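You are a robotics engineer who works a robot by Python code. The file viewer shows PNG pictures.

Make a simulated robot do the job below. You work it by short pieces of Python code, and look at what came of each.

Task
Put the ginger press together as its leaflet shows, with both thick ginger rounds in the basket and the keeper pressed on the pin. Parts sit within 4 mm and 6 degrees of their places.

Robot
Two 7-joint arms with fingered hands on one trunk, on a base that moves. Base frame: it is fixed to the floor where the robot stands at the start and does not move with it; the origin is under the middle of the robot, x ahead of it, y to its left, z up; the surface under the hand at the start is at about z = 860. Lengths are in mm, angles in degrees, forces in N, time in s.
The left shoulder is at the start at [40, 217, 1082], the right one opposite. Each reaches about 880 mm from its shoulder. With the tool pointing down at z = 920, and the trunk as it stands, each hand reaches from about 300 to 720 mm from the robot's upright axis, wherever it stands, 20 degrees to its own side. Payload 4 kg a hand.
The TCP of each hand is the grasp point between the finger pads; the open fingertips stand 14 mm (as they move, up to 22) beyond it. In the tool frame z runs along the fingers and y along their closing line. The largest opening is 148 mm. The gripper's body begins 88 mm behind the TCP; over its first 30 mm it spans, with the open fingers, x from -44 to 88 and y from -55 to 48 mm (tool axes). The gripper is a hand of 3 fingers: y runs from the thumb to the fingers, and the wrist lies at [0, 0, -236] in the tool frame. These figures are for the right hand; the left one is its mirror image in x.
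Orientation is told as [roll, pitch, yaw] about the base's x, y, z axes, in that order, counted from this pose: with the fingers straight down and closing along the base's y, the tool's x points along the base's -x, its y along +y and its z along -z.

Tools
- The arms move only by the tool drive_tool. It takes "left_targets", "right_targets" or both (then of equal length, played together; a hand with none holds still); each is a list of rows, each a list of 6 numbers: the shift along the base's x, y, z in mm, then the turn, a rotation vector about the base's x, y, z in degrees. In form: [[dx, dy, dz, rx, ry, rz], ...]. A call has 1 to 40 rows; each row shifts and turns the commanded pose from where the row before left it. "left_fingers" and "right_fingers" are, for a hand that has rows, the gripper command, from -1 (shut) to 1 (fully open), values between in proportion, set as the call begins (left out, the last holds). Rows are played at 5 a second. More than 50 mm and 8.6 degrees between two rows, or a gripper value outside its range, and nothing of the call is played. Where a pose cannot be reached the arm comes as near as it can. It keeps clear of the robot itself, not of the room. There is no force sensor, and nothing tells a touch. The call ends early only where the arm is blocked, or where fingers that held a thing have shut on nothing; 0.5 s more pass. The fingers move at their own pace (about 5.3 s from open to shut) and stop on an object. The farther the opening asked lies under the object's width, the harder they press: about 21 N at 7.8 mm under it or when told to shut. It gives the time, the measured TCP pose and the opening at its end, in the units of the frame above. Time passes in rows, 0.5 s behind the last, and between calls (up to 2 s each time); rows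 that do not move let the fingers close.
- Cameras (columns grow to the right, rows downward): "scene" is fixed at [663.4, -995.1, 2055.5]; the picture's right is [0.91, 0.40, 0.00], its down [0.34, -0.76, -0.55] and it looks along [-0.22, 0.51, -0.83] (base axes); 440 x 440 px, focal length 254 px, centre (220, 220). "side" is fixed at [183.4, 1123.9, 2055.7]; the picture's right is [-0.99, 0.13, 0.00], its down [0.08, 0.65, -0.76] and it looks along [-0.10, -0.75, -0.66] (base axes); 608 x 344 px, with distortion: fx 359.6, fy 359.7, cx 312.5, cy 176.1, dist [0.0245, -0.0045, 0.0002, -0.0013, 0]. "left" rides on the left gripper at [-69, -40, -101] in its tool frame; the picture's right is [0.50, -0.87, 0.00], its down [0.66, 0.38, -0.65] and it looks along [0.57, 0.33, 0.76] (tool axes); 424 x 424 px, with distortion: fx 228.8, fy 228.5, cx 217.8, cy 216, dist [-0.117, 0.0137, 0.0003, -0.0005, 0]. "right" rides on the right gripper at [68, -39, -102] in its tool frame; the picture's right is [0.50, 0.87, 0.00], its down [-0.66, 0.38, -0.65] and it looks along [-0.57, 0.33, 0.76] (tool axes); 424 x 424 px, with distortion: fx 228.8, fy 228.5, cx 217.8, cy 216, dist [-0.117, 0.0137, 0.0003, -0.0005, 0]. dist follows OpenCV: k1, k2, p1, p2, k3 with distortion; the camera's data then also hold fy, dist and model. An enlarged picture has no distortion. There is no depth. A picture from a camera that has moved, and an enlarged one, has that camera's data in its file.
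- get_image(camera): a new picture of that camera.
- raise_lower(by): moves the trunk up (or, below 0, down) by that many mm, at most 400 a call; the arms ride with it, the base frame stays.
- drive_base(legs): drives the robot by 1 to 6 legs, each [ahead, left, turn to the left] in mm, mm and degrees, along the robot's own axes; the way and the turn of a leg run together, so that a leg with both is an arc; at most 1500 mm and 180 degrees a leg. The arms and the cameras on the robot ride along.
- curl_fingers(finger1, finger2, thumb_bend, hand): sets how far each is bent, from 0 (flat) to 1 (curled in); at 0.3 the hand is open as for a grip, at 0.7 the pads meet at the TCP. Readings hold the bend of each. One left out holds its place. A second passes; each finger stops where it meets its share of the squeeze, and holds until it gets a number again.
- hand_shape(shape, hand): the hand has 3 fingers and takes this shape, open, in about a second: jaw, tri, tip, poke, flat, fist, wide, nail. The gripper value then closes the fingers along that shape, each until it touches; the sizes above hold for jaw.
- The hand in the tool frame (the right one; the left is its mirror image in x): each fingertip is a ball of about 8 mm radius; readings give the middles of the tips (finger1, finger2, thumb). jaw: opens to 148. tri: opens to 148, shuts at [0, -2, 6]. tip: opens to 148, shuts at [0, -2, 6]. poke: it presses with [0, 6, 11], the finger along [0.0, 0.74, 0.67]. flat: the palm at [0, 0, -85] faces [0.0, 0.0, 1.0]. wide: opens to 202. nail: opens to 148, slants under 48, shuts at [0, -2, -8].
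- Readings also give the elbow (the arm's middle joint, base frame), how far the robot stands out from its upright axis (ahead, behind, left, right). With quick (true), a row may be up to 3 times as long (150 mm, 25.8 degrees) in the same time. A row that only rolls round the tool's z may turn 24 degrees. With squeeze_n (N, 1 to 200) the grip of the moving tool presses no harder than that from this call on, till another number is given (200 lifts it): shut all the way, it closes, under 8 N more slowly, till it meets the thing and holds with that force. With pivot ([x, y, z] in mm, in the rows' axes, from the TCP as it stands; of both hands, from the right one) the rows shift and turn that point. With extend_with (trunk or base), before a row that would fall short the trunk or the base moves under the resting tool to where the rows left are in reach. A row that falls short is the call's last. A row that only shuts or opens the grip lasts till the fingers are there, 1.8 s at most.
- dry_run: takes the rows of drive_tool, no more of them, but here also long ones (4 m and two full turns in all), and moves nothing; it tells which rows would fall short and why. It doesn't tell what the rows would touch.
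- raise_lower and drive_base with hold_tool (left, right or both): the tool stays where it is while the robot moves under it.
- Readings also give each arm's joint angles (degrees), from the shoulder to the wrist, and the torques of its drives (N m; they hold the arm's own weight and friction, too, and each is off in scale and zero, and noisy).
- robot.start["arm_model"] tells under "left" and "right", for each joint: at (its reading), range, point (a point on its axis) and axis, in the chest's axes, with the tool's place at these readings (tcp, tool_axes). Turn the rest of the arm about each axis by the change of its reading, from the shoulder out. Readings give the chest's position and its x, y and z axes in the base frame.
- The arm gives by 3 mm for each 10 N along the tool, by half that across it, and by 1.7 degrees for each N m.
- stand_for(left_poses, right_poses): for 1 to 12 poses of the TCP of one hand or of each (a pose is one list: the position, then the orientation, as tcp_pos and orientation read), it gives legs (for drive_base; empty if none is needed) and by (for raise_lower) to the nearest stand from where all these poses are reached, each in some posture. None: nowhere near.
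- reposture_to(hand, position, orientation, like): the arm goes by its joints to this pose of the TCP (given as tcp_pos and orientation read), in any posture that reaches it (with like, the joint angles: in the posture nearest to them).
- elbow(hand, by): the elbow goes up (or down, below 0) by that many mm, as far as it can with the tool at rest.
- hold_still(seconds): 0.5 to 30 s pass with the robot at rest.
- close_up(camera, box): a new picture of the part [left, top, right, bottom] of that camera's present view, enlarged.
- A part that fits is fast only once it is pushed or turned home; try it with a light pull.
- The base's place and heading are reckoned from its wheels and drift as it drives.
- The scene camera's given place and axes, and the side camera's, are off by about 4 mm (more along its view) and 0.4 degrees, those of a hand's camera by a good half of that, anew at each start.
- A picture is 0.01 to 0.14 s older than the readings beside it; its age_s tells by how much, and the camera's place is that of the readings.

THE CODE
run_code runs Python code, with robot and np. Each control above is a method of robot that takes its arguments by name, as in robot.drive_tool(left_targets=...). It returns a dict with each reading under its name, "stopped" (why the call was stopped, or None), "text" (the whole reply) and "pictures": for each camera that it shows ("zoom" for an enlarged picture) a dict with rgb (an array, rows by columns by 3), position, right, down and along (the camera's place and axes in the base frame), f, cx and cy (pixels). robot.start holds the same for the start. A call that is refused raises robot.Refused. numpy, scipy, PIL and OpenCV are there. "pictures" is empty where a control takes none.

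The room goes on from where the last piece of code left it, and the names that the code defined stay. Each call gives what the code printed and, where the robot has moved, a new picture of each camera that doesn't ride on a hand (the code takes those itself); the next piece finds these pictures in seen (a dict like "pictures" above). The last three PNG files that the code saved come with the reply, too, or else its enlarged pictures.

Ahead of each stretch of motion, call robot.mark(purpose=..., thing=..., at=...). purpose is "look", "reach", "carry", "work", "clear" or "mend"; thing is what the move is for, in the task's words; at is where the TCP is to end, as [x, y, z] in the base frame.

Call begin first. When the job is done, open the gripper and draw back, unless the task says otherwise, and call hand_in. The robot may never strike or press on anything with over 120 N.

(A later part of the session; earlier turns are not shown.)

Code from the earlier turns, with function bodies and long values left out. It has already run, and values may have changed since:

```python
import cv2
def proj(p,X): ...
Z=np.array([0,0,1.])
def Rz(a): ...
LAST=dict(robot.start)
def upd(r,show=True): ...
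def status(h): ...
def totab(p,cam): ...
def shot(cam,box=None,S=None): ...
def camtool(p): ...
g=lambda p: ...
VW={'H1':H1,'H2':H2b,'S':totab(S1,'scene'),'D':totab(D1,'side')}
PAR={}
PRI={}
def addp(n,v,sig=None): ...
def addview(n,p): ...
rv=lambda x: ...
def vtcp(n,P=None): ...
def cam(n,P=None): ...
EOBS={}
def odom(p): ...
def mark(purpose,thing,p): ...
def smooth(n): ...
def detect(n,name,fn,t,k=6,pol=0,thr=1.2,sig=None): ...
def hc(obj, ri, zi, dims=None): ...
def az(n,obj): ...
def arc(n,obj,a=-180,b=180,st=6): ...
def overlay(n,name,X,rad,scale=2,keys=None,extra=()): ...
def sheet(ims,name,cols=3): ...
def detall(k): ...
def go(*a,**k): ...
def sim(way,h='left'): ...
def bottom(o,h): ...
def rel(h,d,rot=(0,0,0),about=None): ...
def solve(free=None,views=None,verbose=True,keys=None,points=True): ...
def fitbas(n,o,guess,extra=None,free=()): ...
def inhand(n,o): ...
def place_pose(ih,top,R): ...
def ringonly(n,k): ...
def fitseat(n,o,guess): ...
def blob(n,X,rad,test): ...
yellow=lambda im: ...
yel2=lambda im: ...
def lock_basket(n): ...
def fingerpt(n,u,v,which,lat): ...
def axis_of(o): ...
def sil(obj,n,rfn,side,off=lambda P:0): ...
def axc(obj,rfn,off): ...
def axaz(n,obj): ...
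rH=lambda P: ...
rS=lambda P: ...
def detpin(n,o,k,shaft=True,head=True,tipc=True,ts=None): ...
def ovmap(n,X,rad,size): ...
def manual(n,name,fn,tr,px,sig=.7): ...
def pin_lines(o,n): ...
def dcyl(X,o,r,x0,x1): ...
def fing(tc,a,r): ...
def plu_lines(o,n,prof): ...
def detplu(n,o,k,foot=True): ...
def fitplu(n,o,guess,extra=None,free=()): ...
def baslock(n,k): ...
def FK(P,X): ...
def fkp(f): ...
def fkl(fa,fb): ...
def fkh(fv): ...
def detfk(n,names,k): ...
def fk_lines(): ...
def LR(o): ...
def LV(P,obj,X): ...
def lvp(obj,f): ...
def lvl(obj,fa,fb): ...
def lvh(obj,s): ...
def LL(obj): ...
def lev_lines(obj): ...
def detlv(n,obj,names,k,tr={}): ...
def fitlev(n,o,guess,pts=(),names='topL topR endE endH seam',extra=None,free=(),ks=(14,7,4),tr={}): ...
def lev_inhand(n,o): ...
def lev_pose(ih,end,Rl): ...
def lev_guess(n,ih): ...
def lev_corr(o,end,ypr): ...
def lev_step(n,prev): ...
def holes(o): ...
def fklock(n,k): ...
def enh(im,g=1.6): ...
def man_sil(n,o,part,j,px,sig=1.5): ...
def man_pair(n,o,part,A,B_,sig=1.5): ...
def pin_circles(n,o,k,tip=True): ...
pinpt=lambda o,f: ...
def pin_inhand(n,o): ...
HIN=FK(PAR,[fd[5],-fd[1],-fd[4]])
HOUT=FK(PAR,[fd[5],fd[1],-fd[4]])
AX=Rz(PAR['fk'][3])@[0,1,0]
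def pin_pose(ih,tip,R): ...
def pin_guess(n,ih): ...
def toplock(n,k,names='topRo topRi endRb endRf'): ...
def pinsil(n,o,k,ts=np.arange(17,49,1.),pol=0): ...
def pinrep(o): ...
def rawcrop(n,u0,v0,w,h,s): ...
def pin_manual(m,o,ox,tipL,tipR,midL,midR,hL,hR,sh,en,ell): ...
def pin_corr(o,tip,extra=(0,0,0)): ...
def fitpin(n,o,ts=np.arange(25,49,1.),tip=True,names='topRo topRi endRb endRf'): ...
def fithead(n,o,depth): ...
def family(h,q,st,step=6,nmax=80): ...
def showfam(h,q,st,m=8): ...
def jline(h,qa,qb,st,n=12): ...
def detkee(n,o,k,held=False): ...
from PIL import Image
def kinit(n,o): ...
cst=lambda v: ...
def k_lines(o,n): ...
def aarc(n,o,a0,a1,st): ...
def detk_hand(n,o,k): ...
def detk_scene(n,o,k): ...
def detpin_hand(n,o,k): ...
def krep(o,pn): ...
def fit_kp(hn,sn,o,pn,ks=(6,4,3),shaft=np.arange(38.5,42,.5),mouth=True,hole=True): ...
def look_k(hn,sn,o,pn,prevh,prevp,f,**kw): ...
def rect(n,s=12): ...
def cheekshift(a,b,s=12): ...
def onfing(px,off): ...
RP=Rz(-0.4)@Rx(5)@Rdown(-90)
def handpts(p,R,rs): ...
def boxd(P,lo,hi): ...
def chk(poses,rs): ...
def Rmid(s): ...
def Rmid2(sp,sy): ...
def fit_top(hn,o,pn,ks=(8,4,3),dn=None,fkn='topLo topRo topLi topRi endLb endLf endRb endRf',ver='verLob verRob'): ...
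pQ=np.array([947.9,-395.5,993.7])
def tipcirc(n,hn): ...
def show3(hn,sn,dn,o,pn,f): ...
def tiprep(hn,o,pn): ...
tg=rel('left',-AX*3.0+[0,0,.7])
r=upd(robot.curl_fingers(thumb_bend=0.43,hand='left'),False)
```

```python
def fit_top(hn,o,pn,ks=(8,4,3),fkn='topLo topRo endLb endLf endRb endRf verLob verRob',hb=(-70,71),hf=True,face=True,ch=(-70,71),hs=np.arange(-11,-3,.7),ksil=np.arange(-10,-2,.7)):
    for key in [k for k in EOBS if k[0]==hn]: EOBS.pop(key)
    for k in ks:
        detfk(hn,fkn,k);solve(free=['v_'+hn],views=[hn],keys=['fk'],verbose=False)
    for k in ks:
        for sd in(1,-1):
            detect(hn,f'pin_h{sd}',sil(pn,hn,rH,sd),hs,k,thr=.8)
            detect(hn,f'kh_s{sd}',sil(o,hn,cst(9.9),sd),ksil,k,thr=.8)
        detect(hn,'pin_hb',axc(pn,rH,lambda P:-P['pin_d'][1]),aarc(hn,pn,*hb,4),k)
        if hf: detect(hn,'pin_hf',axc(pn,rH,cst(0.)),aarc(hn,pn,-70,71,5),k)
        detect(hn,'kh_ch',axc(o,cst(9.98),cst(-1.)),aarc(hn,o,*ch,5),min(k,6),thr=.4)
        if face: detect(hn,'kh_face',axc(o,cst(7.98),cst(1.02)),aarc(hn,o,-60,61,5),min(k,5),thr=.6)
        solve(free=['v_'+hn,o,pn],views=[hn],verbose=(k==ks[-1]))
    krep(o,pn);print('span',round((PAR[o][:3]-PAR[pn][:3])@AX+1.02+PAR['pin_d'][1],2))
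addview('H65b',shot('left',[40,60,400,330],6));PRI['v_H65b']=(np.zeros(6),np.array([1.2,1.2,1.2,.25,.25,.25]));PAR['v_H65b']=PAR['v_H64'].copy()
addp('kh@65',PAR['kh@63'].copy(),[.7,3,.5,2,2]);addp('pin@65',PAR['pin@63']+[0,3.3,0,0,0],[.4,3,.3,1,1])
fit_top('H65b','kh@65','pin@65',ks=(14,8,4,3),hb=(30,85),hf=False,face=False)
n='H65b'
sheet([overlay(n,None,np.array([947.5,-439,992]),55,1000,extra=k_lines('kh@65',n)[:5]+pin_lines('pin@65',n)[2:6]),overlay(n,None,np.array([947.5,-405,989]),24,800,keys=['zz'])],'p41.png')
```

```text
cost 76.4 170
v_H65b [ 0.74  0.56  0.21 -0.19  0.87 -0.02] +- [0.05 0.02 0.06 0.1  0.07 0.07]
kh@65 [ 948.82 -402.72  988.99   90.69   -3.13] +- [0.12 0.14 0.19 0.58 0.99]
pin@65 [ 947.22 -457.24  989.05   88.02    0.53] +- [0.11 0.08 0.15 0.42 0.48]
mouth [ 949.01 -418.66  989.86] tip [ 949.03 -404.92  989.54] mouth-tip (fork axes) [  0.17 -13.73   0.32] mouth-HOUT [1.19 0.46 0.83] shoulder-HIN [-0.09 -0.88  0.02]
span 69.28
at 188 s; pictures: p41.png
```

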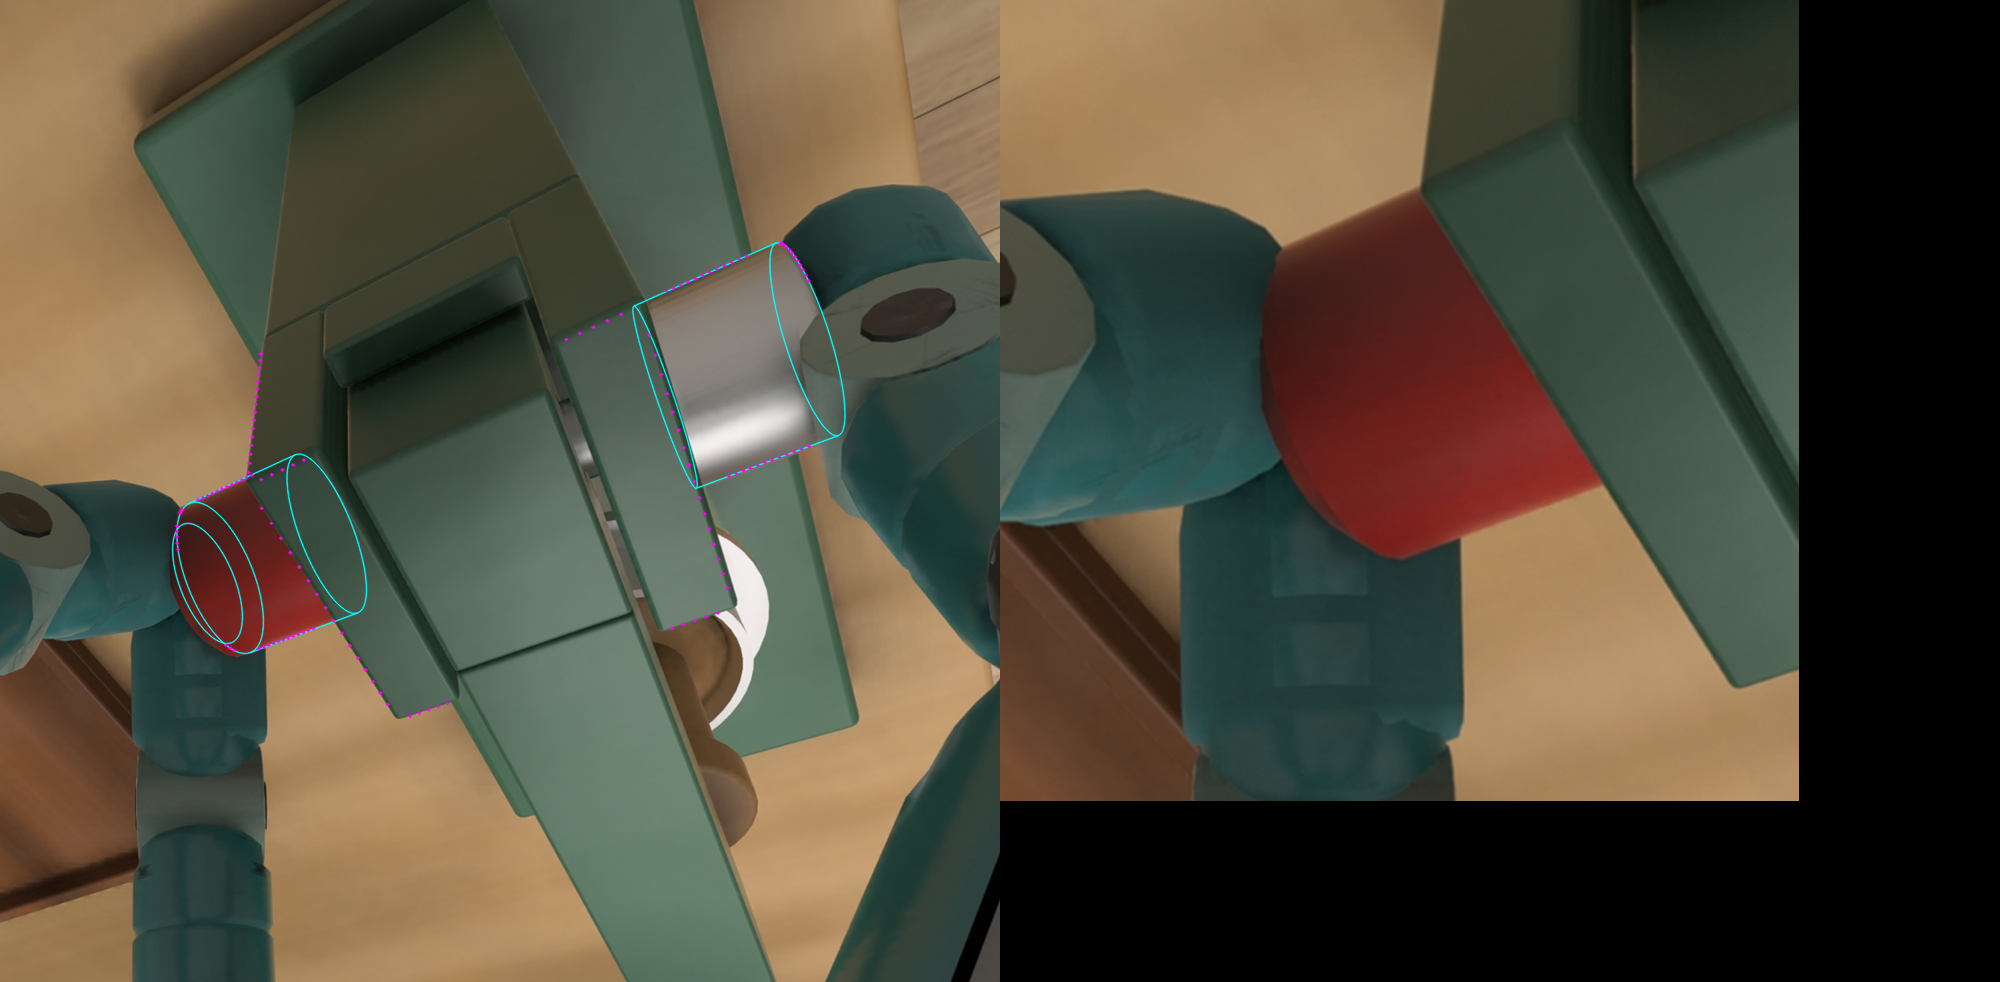

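```python
tg=rel('left',-AX*5.0)
mark('work','keeper',tg[0])
r=go('left',way=[tg],n=3,hold=1)
addview('H66',shot('left',[40,60,400,330],6));addview('D27',shot('side',[120,100,221,157],6))
PRI['v_H66']=(np.zeros(6),np.array([1.2,1.2,1.2,.25,.25,.25]));PAR['v_H66']=PAR['v_H65b'].copy()
addp('kh@66',PAR['kh@65']+[0,.6,0,0,3],[.7,3,.5,1,1]);addp('pin@66',PAR['pin@65'].copy(),[.4,3,.3,1,1])
fit_top('H66','kh@66','pin@66',ks=(12,8,4,3),hb=(30,85),hf=False,face=False)
def topview(n,z=989.,s=14):
    # picture laid on the plane through the pin's axis that faces the camera
    Rk=Rz(PAR['fk'][3]);c=cam(n);o=HIN*.5+HOUT*.5;w=c['position']-o;w-=AX*(w@AX);w/=np.linalg.norm(w);b=np.cross(AX,w)
    vv,bb=np.meshgrid(np.arange(-45,48,1/s),np.arange(-14,14,1/s));P=o+vv.reshape(-1,1)*AX+bb.reshape(-1,1)*b;uv=proj(c,P)-.5
    im=cv2.remap(c['rgb'],uv[:,0].reshape(vv.shape).astype('f'),uv[:,1].reshape(vv.shape).astype('f'),cv2.INTER_CUBIC);im=np.clip(im*1.35,0,255).astype('uint8')
    for x in range(-44,48):
        cv2.line(im,(int((x+45)*s),0),(int((x+45)*s),22 if x%5==0 else 10),(255,255,255),1);cv2.line(im,(int((x+45)*s),im.shape[0]),(int((x+45)*s),im.shape[0]-(22 if x%5==0 else 10)),(255,255,255),1)
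        if x%5==0: cv2.putText(im,str(x),(int((x+45)*s)-12,38),0,.45,(255,255,255),1)
    return im
sheet([topview(n) for n in('H64','H65b','H66')],'p42.png',cols=1)
```

```text
left t 189.0 tcp [ 947.6 -403.9  992.7] off [-0.2 -0.4 -1.7] [ 0.1  -0.1   0.02] w 66.9 tips [[-7.3, 7.1, 6.8], [8.6, 7.4, 7.1], [-0.7, -75.6, 4.0]] 
   q [37.5, 74.1, -36.1, 77.3, -143.6, 115.1, -67.5] elbow [ 788. -190. 1238.] tau [14.58, 9.89, 5.17, 1.14, -0.01, -0.07, 0.07] chest [163.4, -357.6, 1317.0] base [158.9, -355.4, -75.0]
cost 146.7 186
v_H66 [ 0.43  0.82  1.07 -0.05  1.48 -0.33] +- [0.05 0.02 0.06 0.09 0.06 0.06]
kh@66 [ 948.15 -402.13  988.56   89.8    -1.54] +- [0.12 0.13 0.19 0.54 0.71]
pin@66 [ 947.48 -456.74  990.12   88.27   -0.06] +- [0.11 0.07 0.15 0.38 0.48]
mouth [ 948.09 -418.08  988.99] tip [ 949.06 -404.41  990.06] mouth-tip (fork axes) [ -0.79 -13.68  -1.07] mouth-HOUT [ 0.27  1.02 -0.04] shoulder-HIN [ 0.16 -0.37  1.09]
span 69.37
at 189 s; pictures: scene, side, p42.png
```

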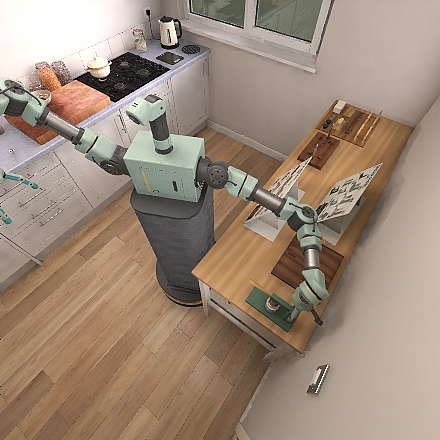

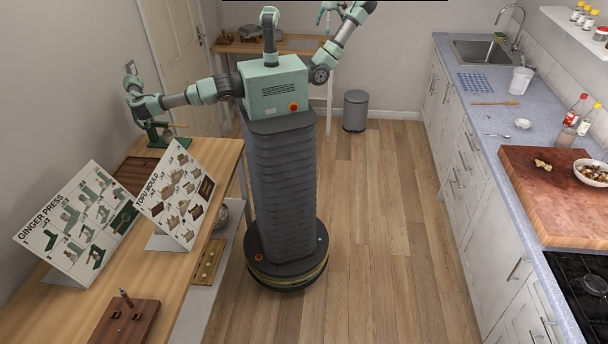

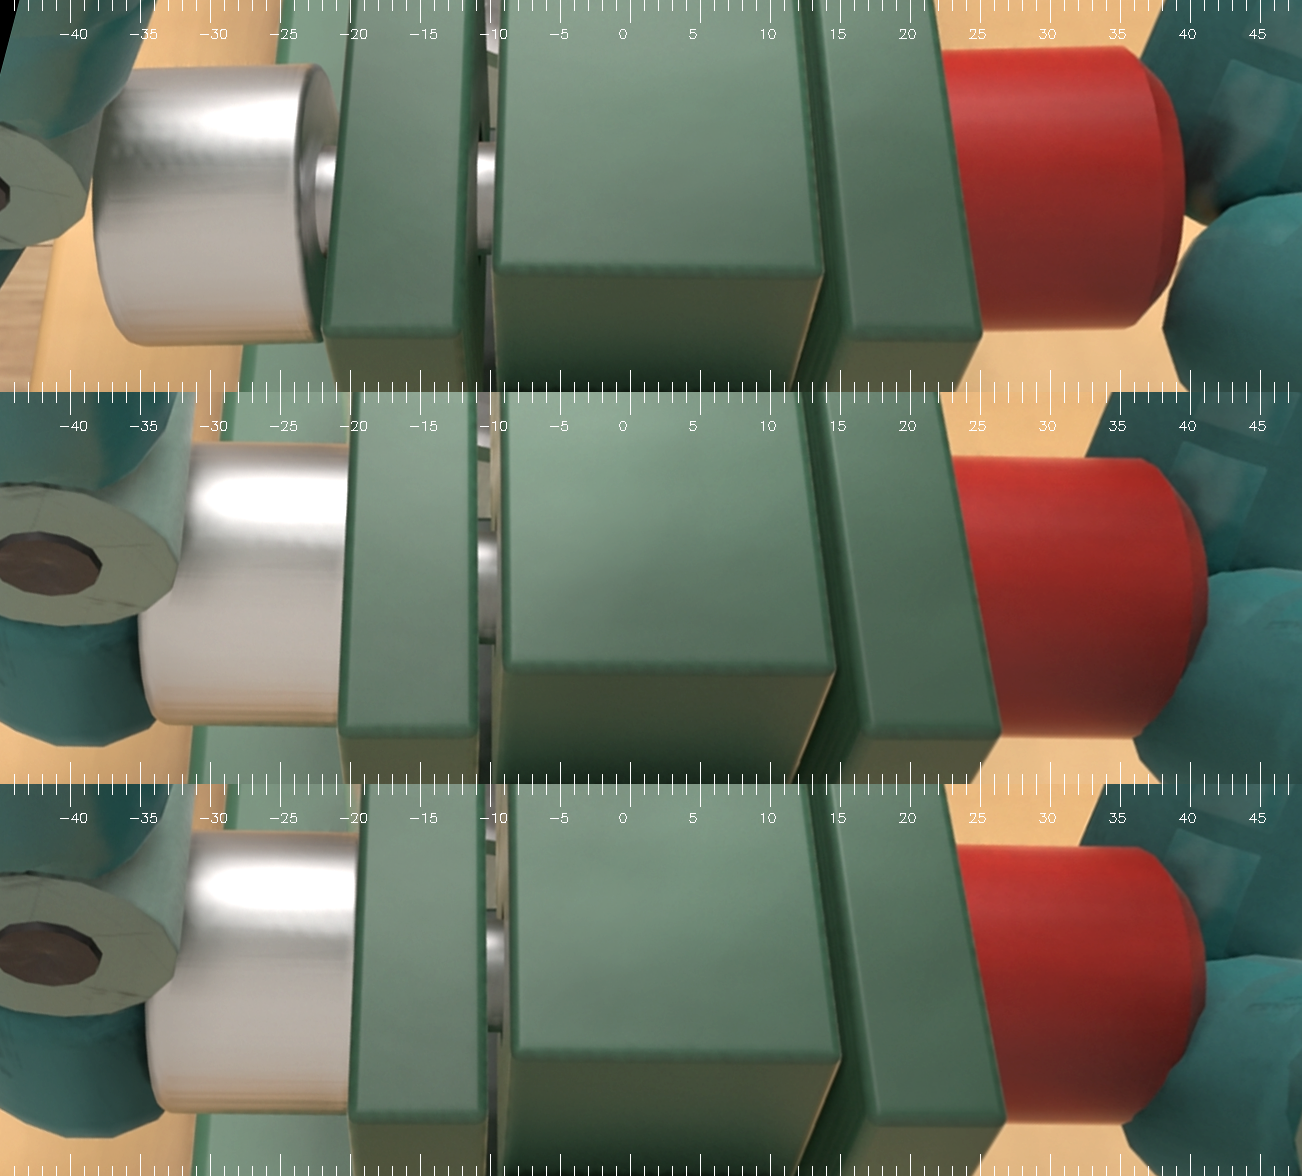

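```python
for n in('H63','H64','H65b','H66'):
    PRI['v_'+n]=(np.zeros(6),np.array([2,2,2,.01,.01,.01]));PAR['v_'+n][3:]=0
    solve(free=['v_'+n],views=[n],keys=['fk'],verbose=True)
sheet([topview(n) for n in('H63','H64','H65b','H66')],'p43.png',cols=1)
n='H66';sheet([overlay(n,None,np.array([947.5,-439,992]),50,1100,keys=['fk'],extra=fk_lines())],'p44.png')
```

```text
cost 170.9 121
v_H63 [ 0.3  -0.52  0.94 -0.    0.    0.  ] +- [0.04 0.02 0.07 0.01 0.01 0.01]
cost 246.2 103
v_H64 [ 0.27 -0.13 -0.08 -0.    0.   -0.  ] +- [0.03 0.01 0.05 0.01 0.01 0.01]
cost 123.1 80
v_H65b [ 0.68  0.58  0.3  -0.    0.   -0.  ] +- [0.04 0.02 0.05 0.01 0.01 0.01]
cost 217.3 94
v_H66 [ 0.22  0.74  1.16 -0.    0.   -0.  ] +- [0.04 0.01 0.05 0.01 0.01 0.01]
at 189 s; pictures: p43.png, p44.png
```

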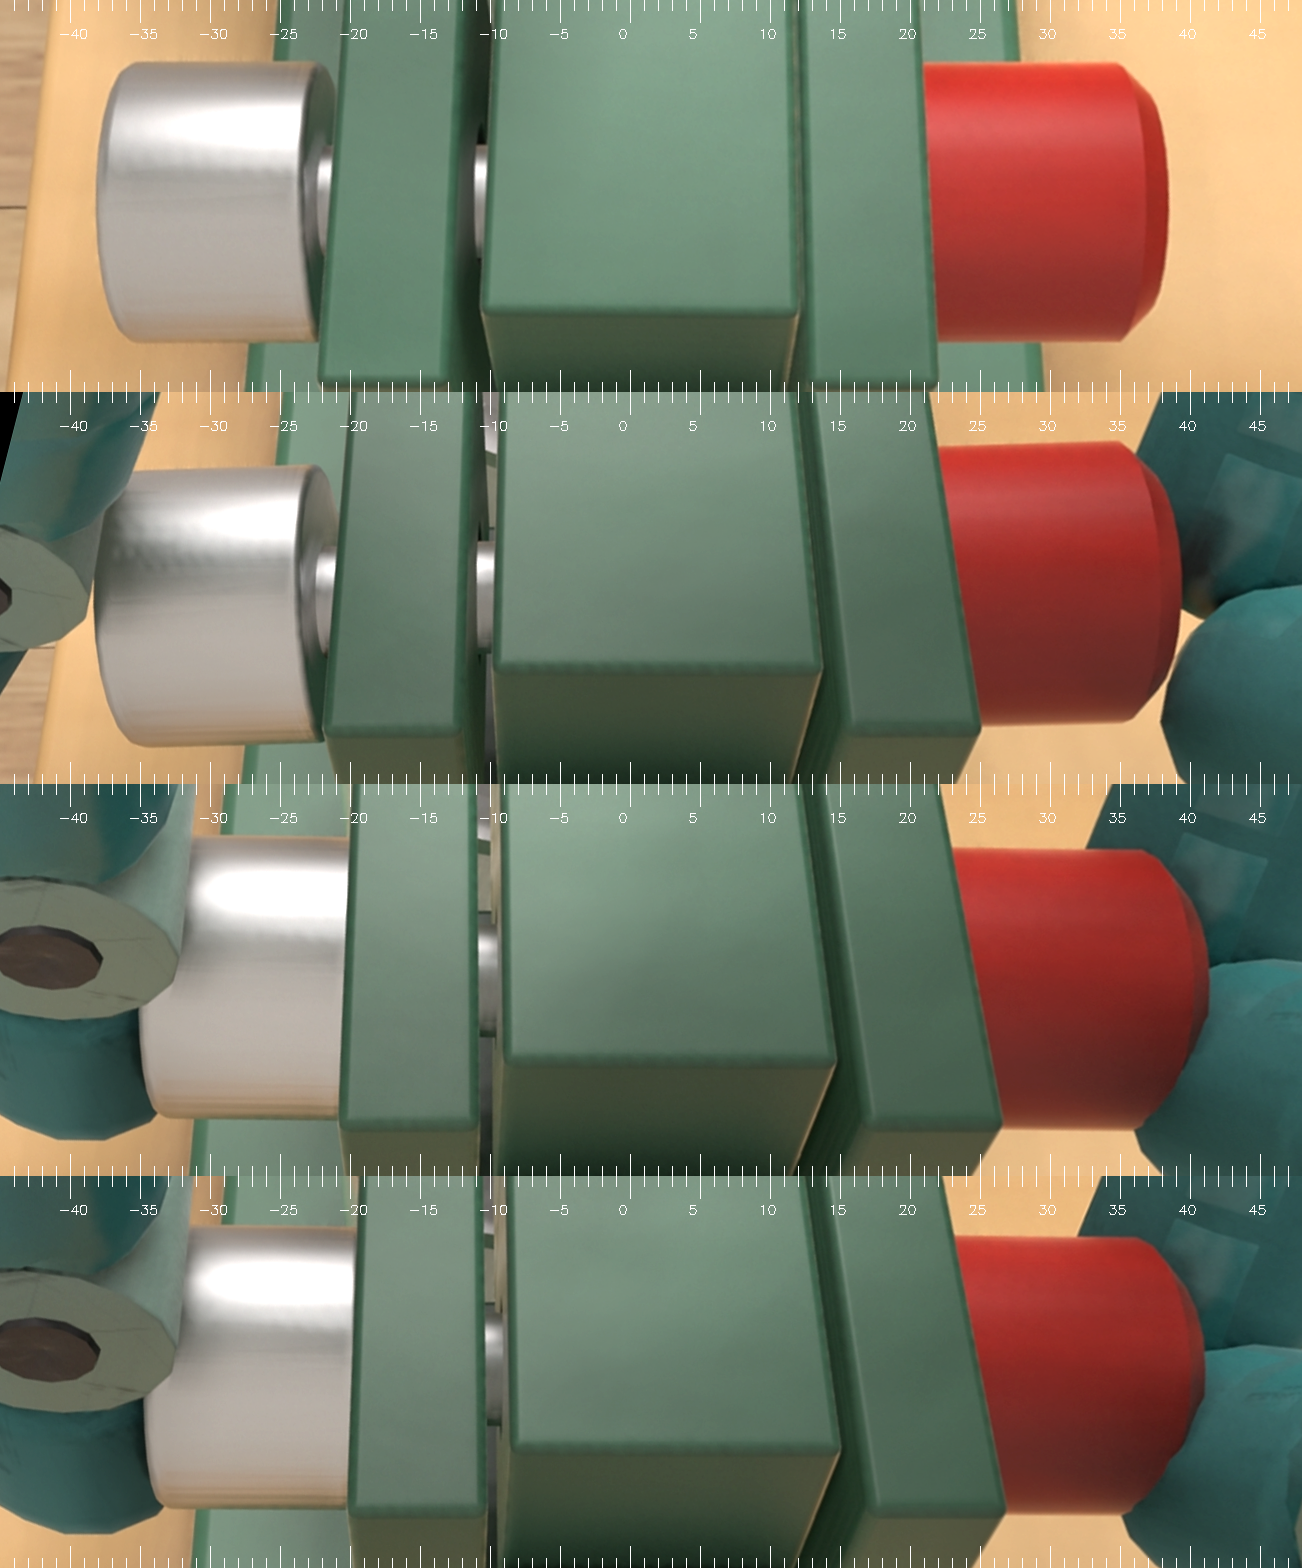

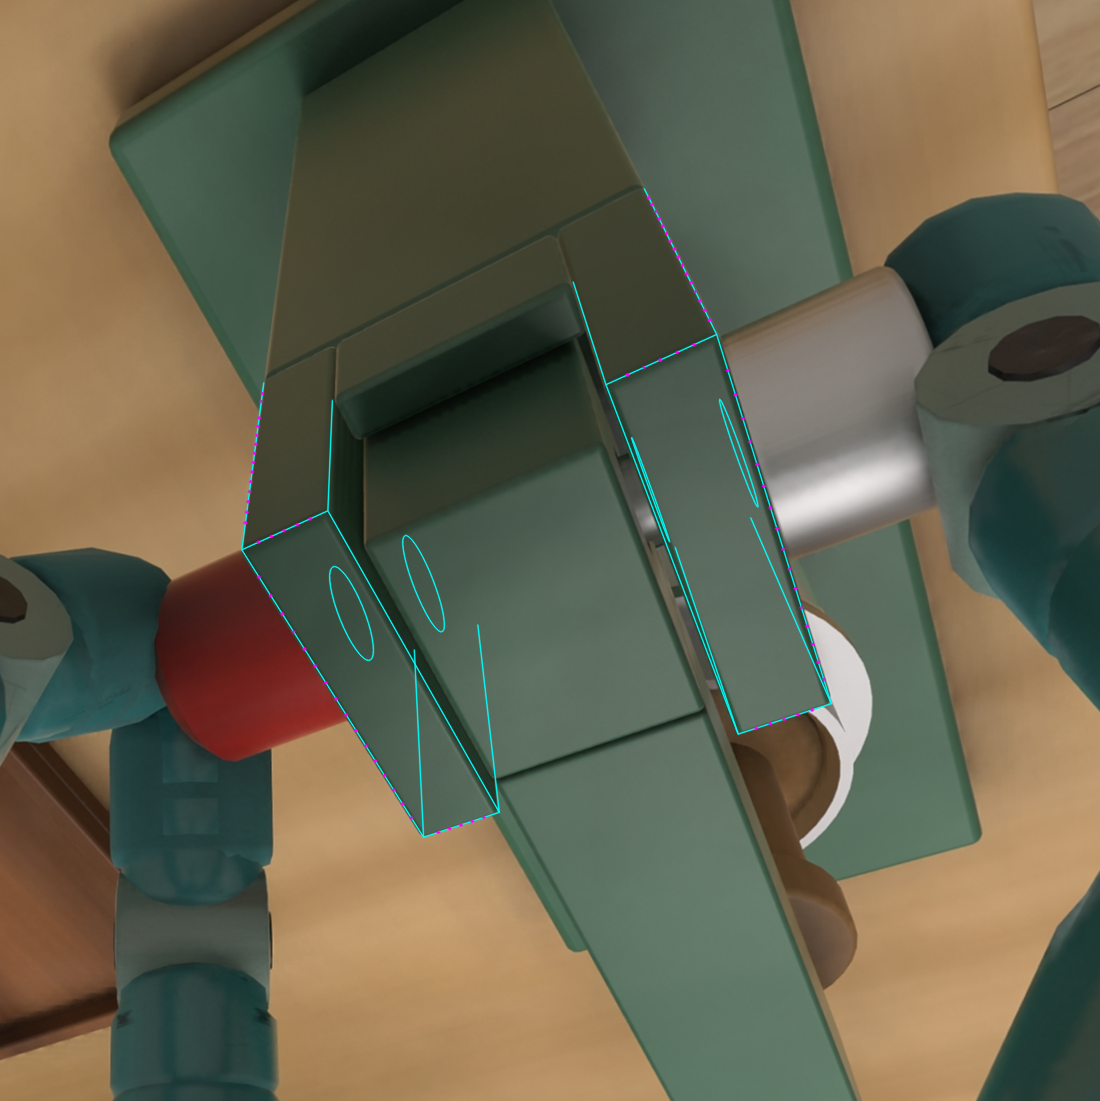

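```python
addview('H66b',shot('left',[40,60,400,330],6))
def toolpx(n,x):
    t,R=vtcp(n);return proj(cam(n),t+R@np.array(x,float))
ims=[]
for x,w in(([-14,8,-2],260),([-3,-76,-6],300)):
    uv=toolpx('H66',x).astype(int)
    for n in('H64','H65','H65b','H66','H66b'):
        im=cv2.resize(VW[n]['rgb'][uv[1]-w:uv[1]+w,uv[0]-w:uv[0]+w],(390,390),interpolation=cv2.INTER_AREA);im=np.clip(im*1.5,0,255).astype('uint8')
        for g in range(0,390,39): im[g,::3]=255;im[::3,g]=255
        ims.append(im)
sheet(ims,'p45.png',cols=5)
def track(a,b,uv,w=26,m=70):
    A,B=[VW[n]['rgb'].astype('f').mean(2) for n in(a,b)];x,y=int(uv[0]),int(uv[1])
    M=cv2.matchTemplate(B[y-w-m:y+w+m,x-w-m:x+w+m],A[y-w:y+w,x-w:x+w],cv2.TM_CCOEFF_NORMED);j,i=np.unravel_index(M.argmax(),M.shape);return i-m,j-m,round(float(M.max()),2)
e1=np.array([-.866,.5,0]);n1=np.array([-.5,-.866,0])
u1=toolpx('H64',e1*27+n1*9.5+[0,0,-11]);u2=toolpx('H66',[-9.5,-73,-19])
print(u1,u2,VW['H64']['f'])
for n in('H65','H65b','H66','H66b'): print(n,'finger1 joint',track('H64',n,u1,45),'thumb joint',track('H66',n,u2,60))
```

```text
[787.44399636 674.82284322] [2009.10253188  404.45903119] 1372.8000000000002
H65 finger1 joint (np.int64(-35), np.int64(6), 0.98) thumb joint (np.int64(-4), np.int64(-5), 0.99)
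H65b finger1 joint (np.int64(-35), np.int64(6), 0.98) thumb joint (np.int64(-4), np.int64(-5), 0.99)
H66 finger1 joint (np.int64(-13), np.int64(18), 0.96) thumb joint (np.int64(0), np.int64(0), 1.0)
H66b finger1 joint (np.int64(-13), np.int64(18), 0.96) thumb joint (np.int64(0), np.int64(0), 1.0)
at 189 s; pictures: p45.png
```

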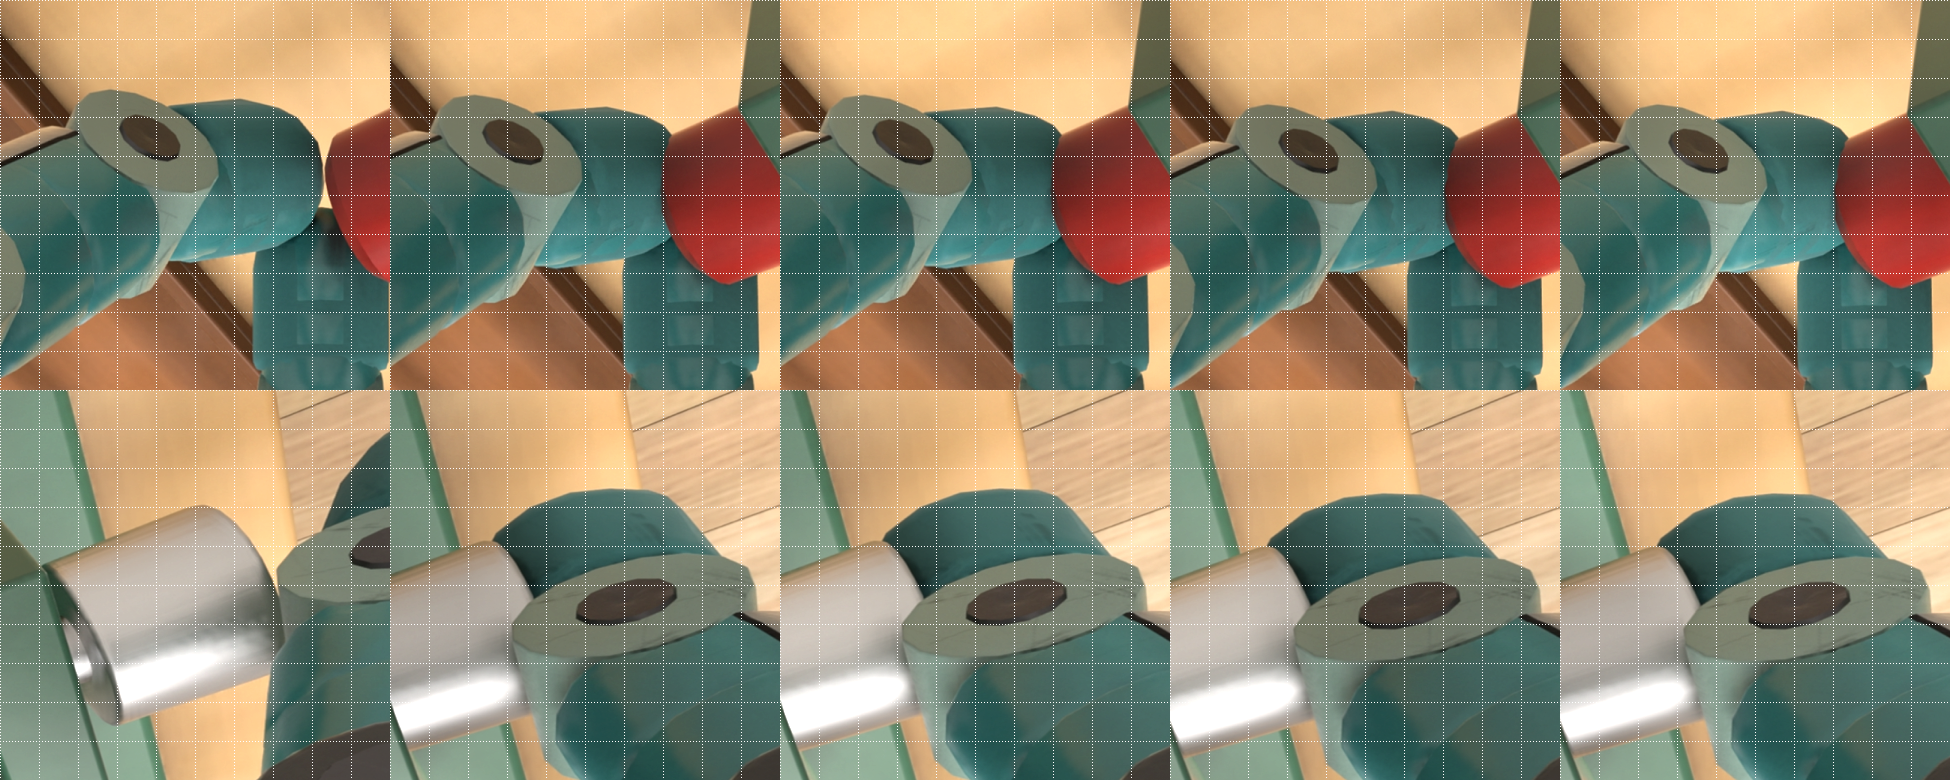

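```python
tg=rel('left',-AX*15.3+[0.2,0,.8])
mark('work','keeper (light pull)',tg[0])
r=upd(robot.curl_fingers(finger1=0.595,finger2=0.595,hand='left'),False);status('left');print(LAST['left_bend'],r['stopped'])
def look_top(hn,prev):
    addview(hn,shot('left',[40,40,400,330],6));PRI['v_'+hn]=(np.zeros(6),np.array([2,2,2,.01,.01,.01]));PAR['v_'+hn]=PAR['v_'+prev].copy()
    for k in(14,8,4,3): detfk(hn,'topLo topRo endLb endLf endRb endRf verLob verRob',k);solve(free=['v_'+hn],views=[hn],keys=['fk'],verbose=(k==3))
look_top('H67','H66')
sheet([topview(n) for n in('H64','H66','H67')],'p46.png',cols=1)
tiprep('H67','kh@66','pin@66')
sheet([overlay('H67',None,np.array([947.5,-430,992]),62,1000,keys=['zz'])],'p47.png')
```

```text
left t 190.0 tcp [ 948.2 -404.3  993.6] off [ 0.4 -0.8 -0.8] [-0.1  -0.1   0.02] w 77.6 tips [[-22.1, 15.1, 8.1], [23.3, 14.8, 7.2], [-0.7, -75.6, 4.0]] 
   q [37.6, 74.0, -36.0, 77.4, -143.6, 115.1, -67.4] elbow [ 788. -190. 1238.] tau [12.33, 9.82, 5.08, 1.79, 0.07, 0.1, 0.03] chest [163.4, -357.9, 1317.0] base [158.9, -355.6, -75.1]
[0.59, 0.59, 0.4] None
cost 34.8 82
v_H67 [-0.01 -0.24  0.32 -0.    0.   -0.  ] +- [0.03 0.01 0.04 0.01 0.01 0.01]
pair - keeper face [[21.2, 12.5, -1.4], [-24.2, 12.4, -0.6]] thumb - head [ 0.4 -8.7 -6.7]
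at 190 s; pictures: scene, side, p46.png, p47.png
```

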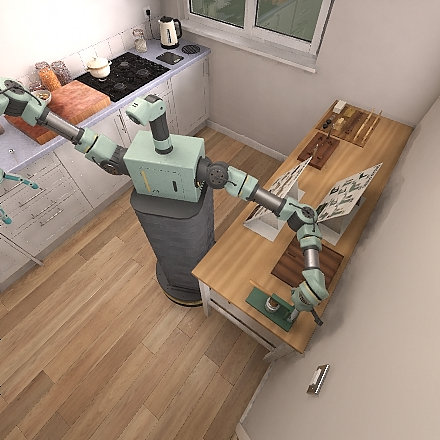

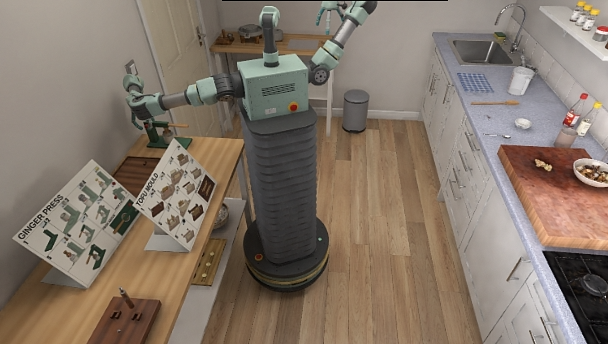

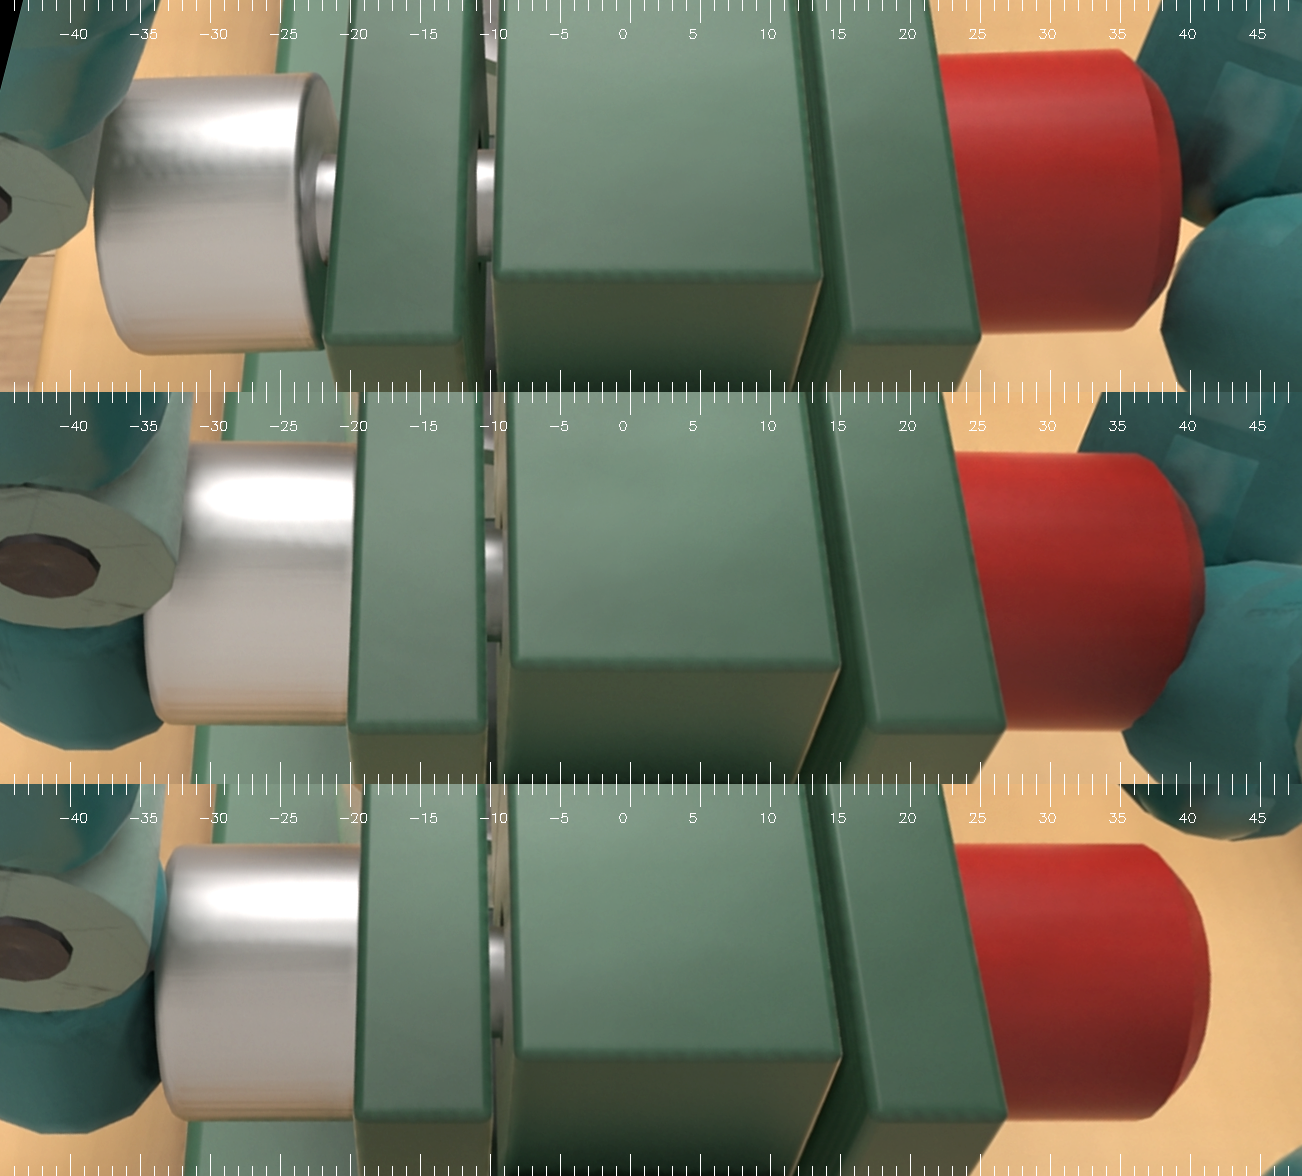

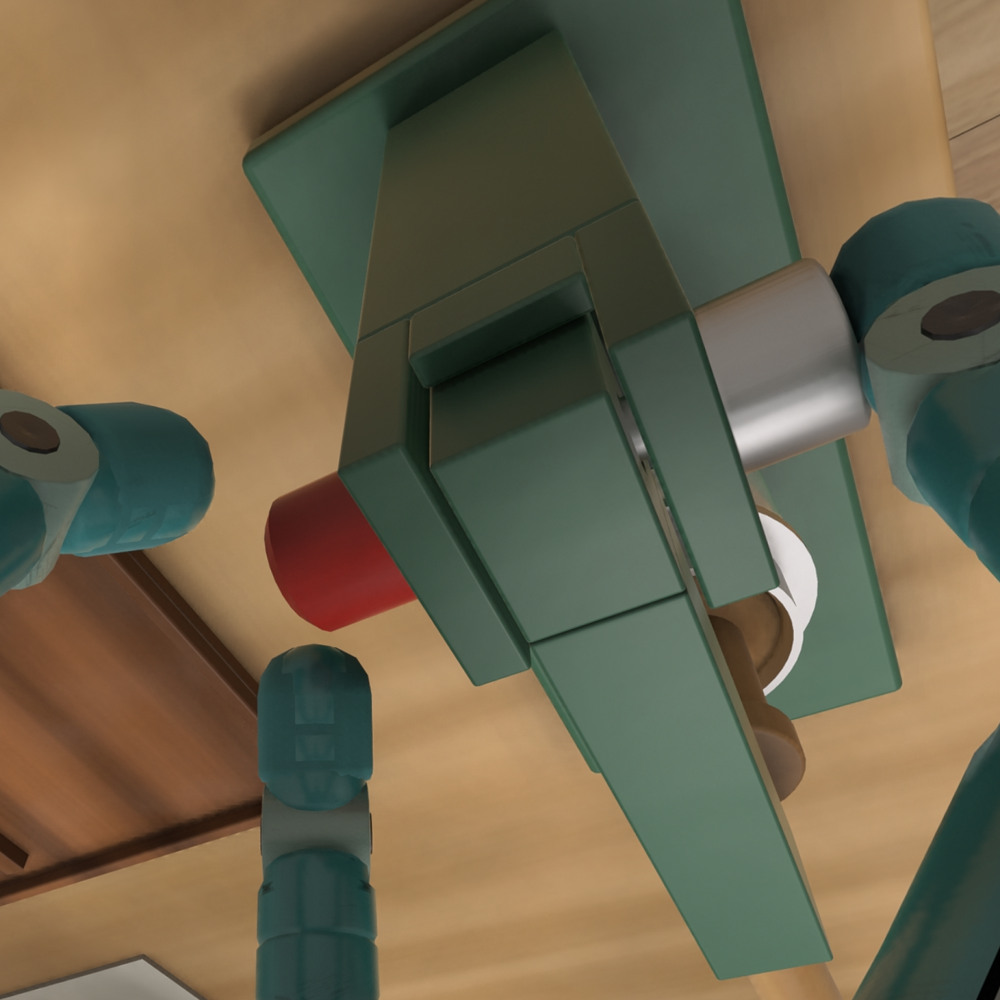

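```python
import os,glob
print(sorted(glob.glob('*.png'),key=os.path.getmtime))
L=shot('side',[10,155,140,295],6);Image.fromarray(cv2.resize(L['rgb'],None,fx=1.6,fy=1.6,interpolation=cv2.INTER_CUBIC)).save('p48.png')
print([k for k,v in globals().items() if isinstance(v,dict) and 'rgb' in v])
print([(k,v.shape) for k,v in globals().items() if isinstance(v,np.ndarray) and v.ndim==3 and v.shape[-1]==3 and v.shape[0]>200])
```

```text
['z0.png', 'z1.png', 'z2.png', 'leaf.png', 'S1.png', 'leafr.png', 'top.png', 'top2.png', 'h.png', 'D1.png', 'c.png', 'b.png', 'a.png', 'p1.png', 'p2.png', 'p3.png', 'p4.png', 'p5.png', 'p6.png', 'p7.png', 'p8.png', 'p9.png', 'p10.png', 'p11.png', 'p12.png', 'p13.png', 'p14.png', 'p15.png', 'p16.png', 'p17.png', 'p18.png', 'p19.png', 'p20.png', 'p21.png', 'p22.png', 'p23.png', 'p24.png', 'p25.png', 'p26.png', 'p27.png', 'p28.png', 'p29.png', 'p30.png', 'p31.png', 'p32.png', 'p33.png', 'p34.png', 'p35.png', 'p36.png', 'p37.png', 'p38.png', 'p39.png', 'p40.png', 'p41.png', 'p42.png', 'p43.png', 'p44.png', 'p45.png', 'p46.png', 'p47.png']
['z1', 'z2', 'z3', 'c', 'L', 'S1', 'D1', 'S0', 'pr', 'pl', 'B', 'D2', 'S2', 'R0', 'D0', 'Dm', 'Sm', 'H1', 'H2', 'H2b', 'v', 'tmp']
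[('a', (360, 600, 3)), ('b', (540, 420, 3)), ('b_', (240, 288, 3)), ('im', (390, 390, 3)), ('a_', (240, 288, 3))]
at 190 s; pictures: p48.png
```

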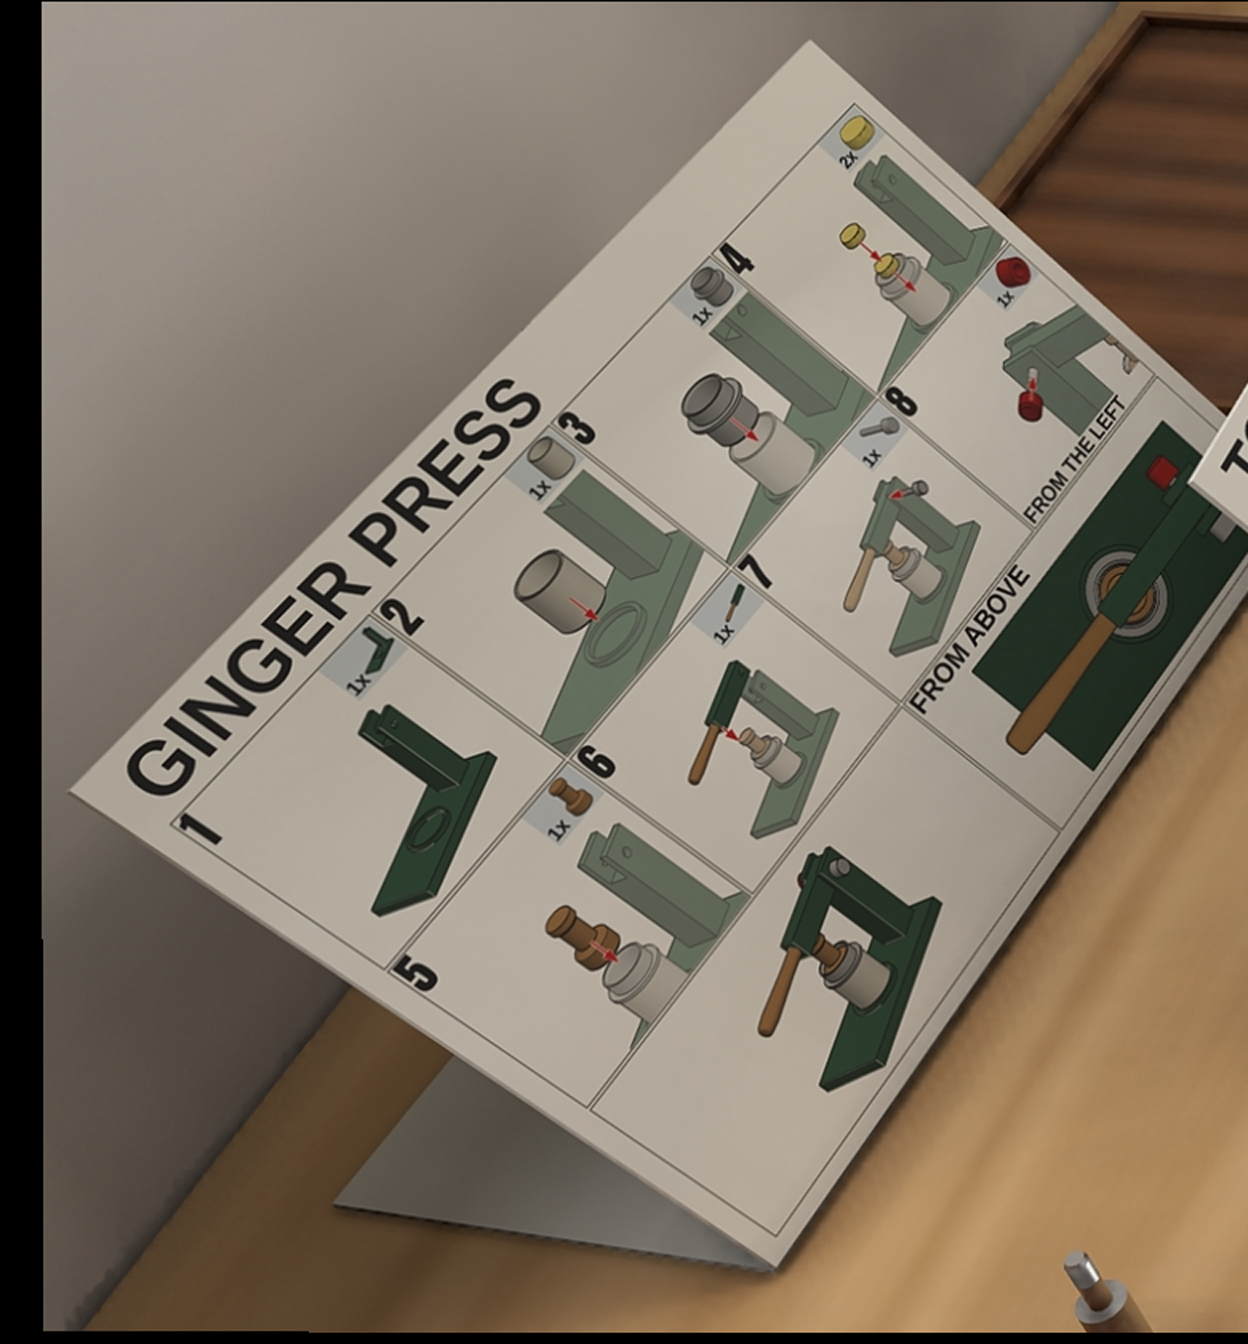

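```python
VW['DL']=L;c=cam('DL')
def ray(c,uv): d=c['along']+c['right']*(uv[0]-c['cx'])/c['f']+c['down']*(uv[1]-c['cy'])/c['f'];return d
def atz(c,uv,z): d=ray(c,uv);return c['position']+d*(z-c['position'][2])/d[2]
A_=atz(c,np.array([810,40])/1.6,1125);B_=atz(c,np.array([68,792])/1.6,1125);C_=atz(c,np.array([778,1268])/1.6,863);print(A_,B_,C_)
nl=np.cross(A_-B_,C_-B_);nl/=np.linalg.norm(nl)
d=ray(c,np.array([1190,500])/1.6);K_=c['position']+d*((B_-c['position'])@nl)/(d@nl);print('fork on leaflet',K_,nl)
if nl[2]<0:nl=-nl
ex_=(A_-B_)/np.linalg.norm(A_-B_);ey_=np.cross(ex_,nl)
res=[]
for n in VW:
    try: cc=cam(n)
    except Exception as e: continue
    w=cc['position']-K_;dep=-w@cc['along']
    if dep<=0 or w@nl<=0: continue
    uv=proj(cc,K_);H_,W_=cc['rgb'].shape[:2]
    if 0<uv[0]<W_ and 0<uv[1]<H_: res.append((round(cc['f']/dep*(w@nl)/np.linalg.norm(w),2),n,uv.round()))
res.sort(key=lambda x:-x[0]);print(res)
def leafrect(n,s=7,half=45):
    cc=cam(n);xx,yy=np.meshgrid(np.arange(-half,half,1/s),np.arange(-half,half,1/s));P=K_+xx.reshape(-1,1)*ex_+yy.reshape(-1,1)*ey_;uv=proj(cc,P)-.5
    return np.clip(cv2.remap(cc['rgb'],uv[:,0].reshape(xx.shape).astype('f'),uv[:,1].reshape(xx.shape).astype('f'),cv2.INTER_CUBIC)*2.,0,255).astype('uint8')
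sheet([leafrect(n) for _,n,_ in res[:6]],'p49.png')
```

```text
[ 932.17521623   45.52852312 1125.        ] [ 957.75341218  466.05153956 1125.        ] [808.44769395 473.10549001 863.        ]
fork on leaflet [809.38465008  97.81547435 904.58107783] [ 0.86700579 -0.05273539 -0.49549968]
[(np.float64(1.06), 'DL', array([744., 312.])), (np.float64(0.7), 'R0', array([528., 895.])), (np.float64(0.15), 'H1', array([ 832., 1620.]))]
at 190 s; pictures: p49.png
```

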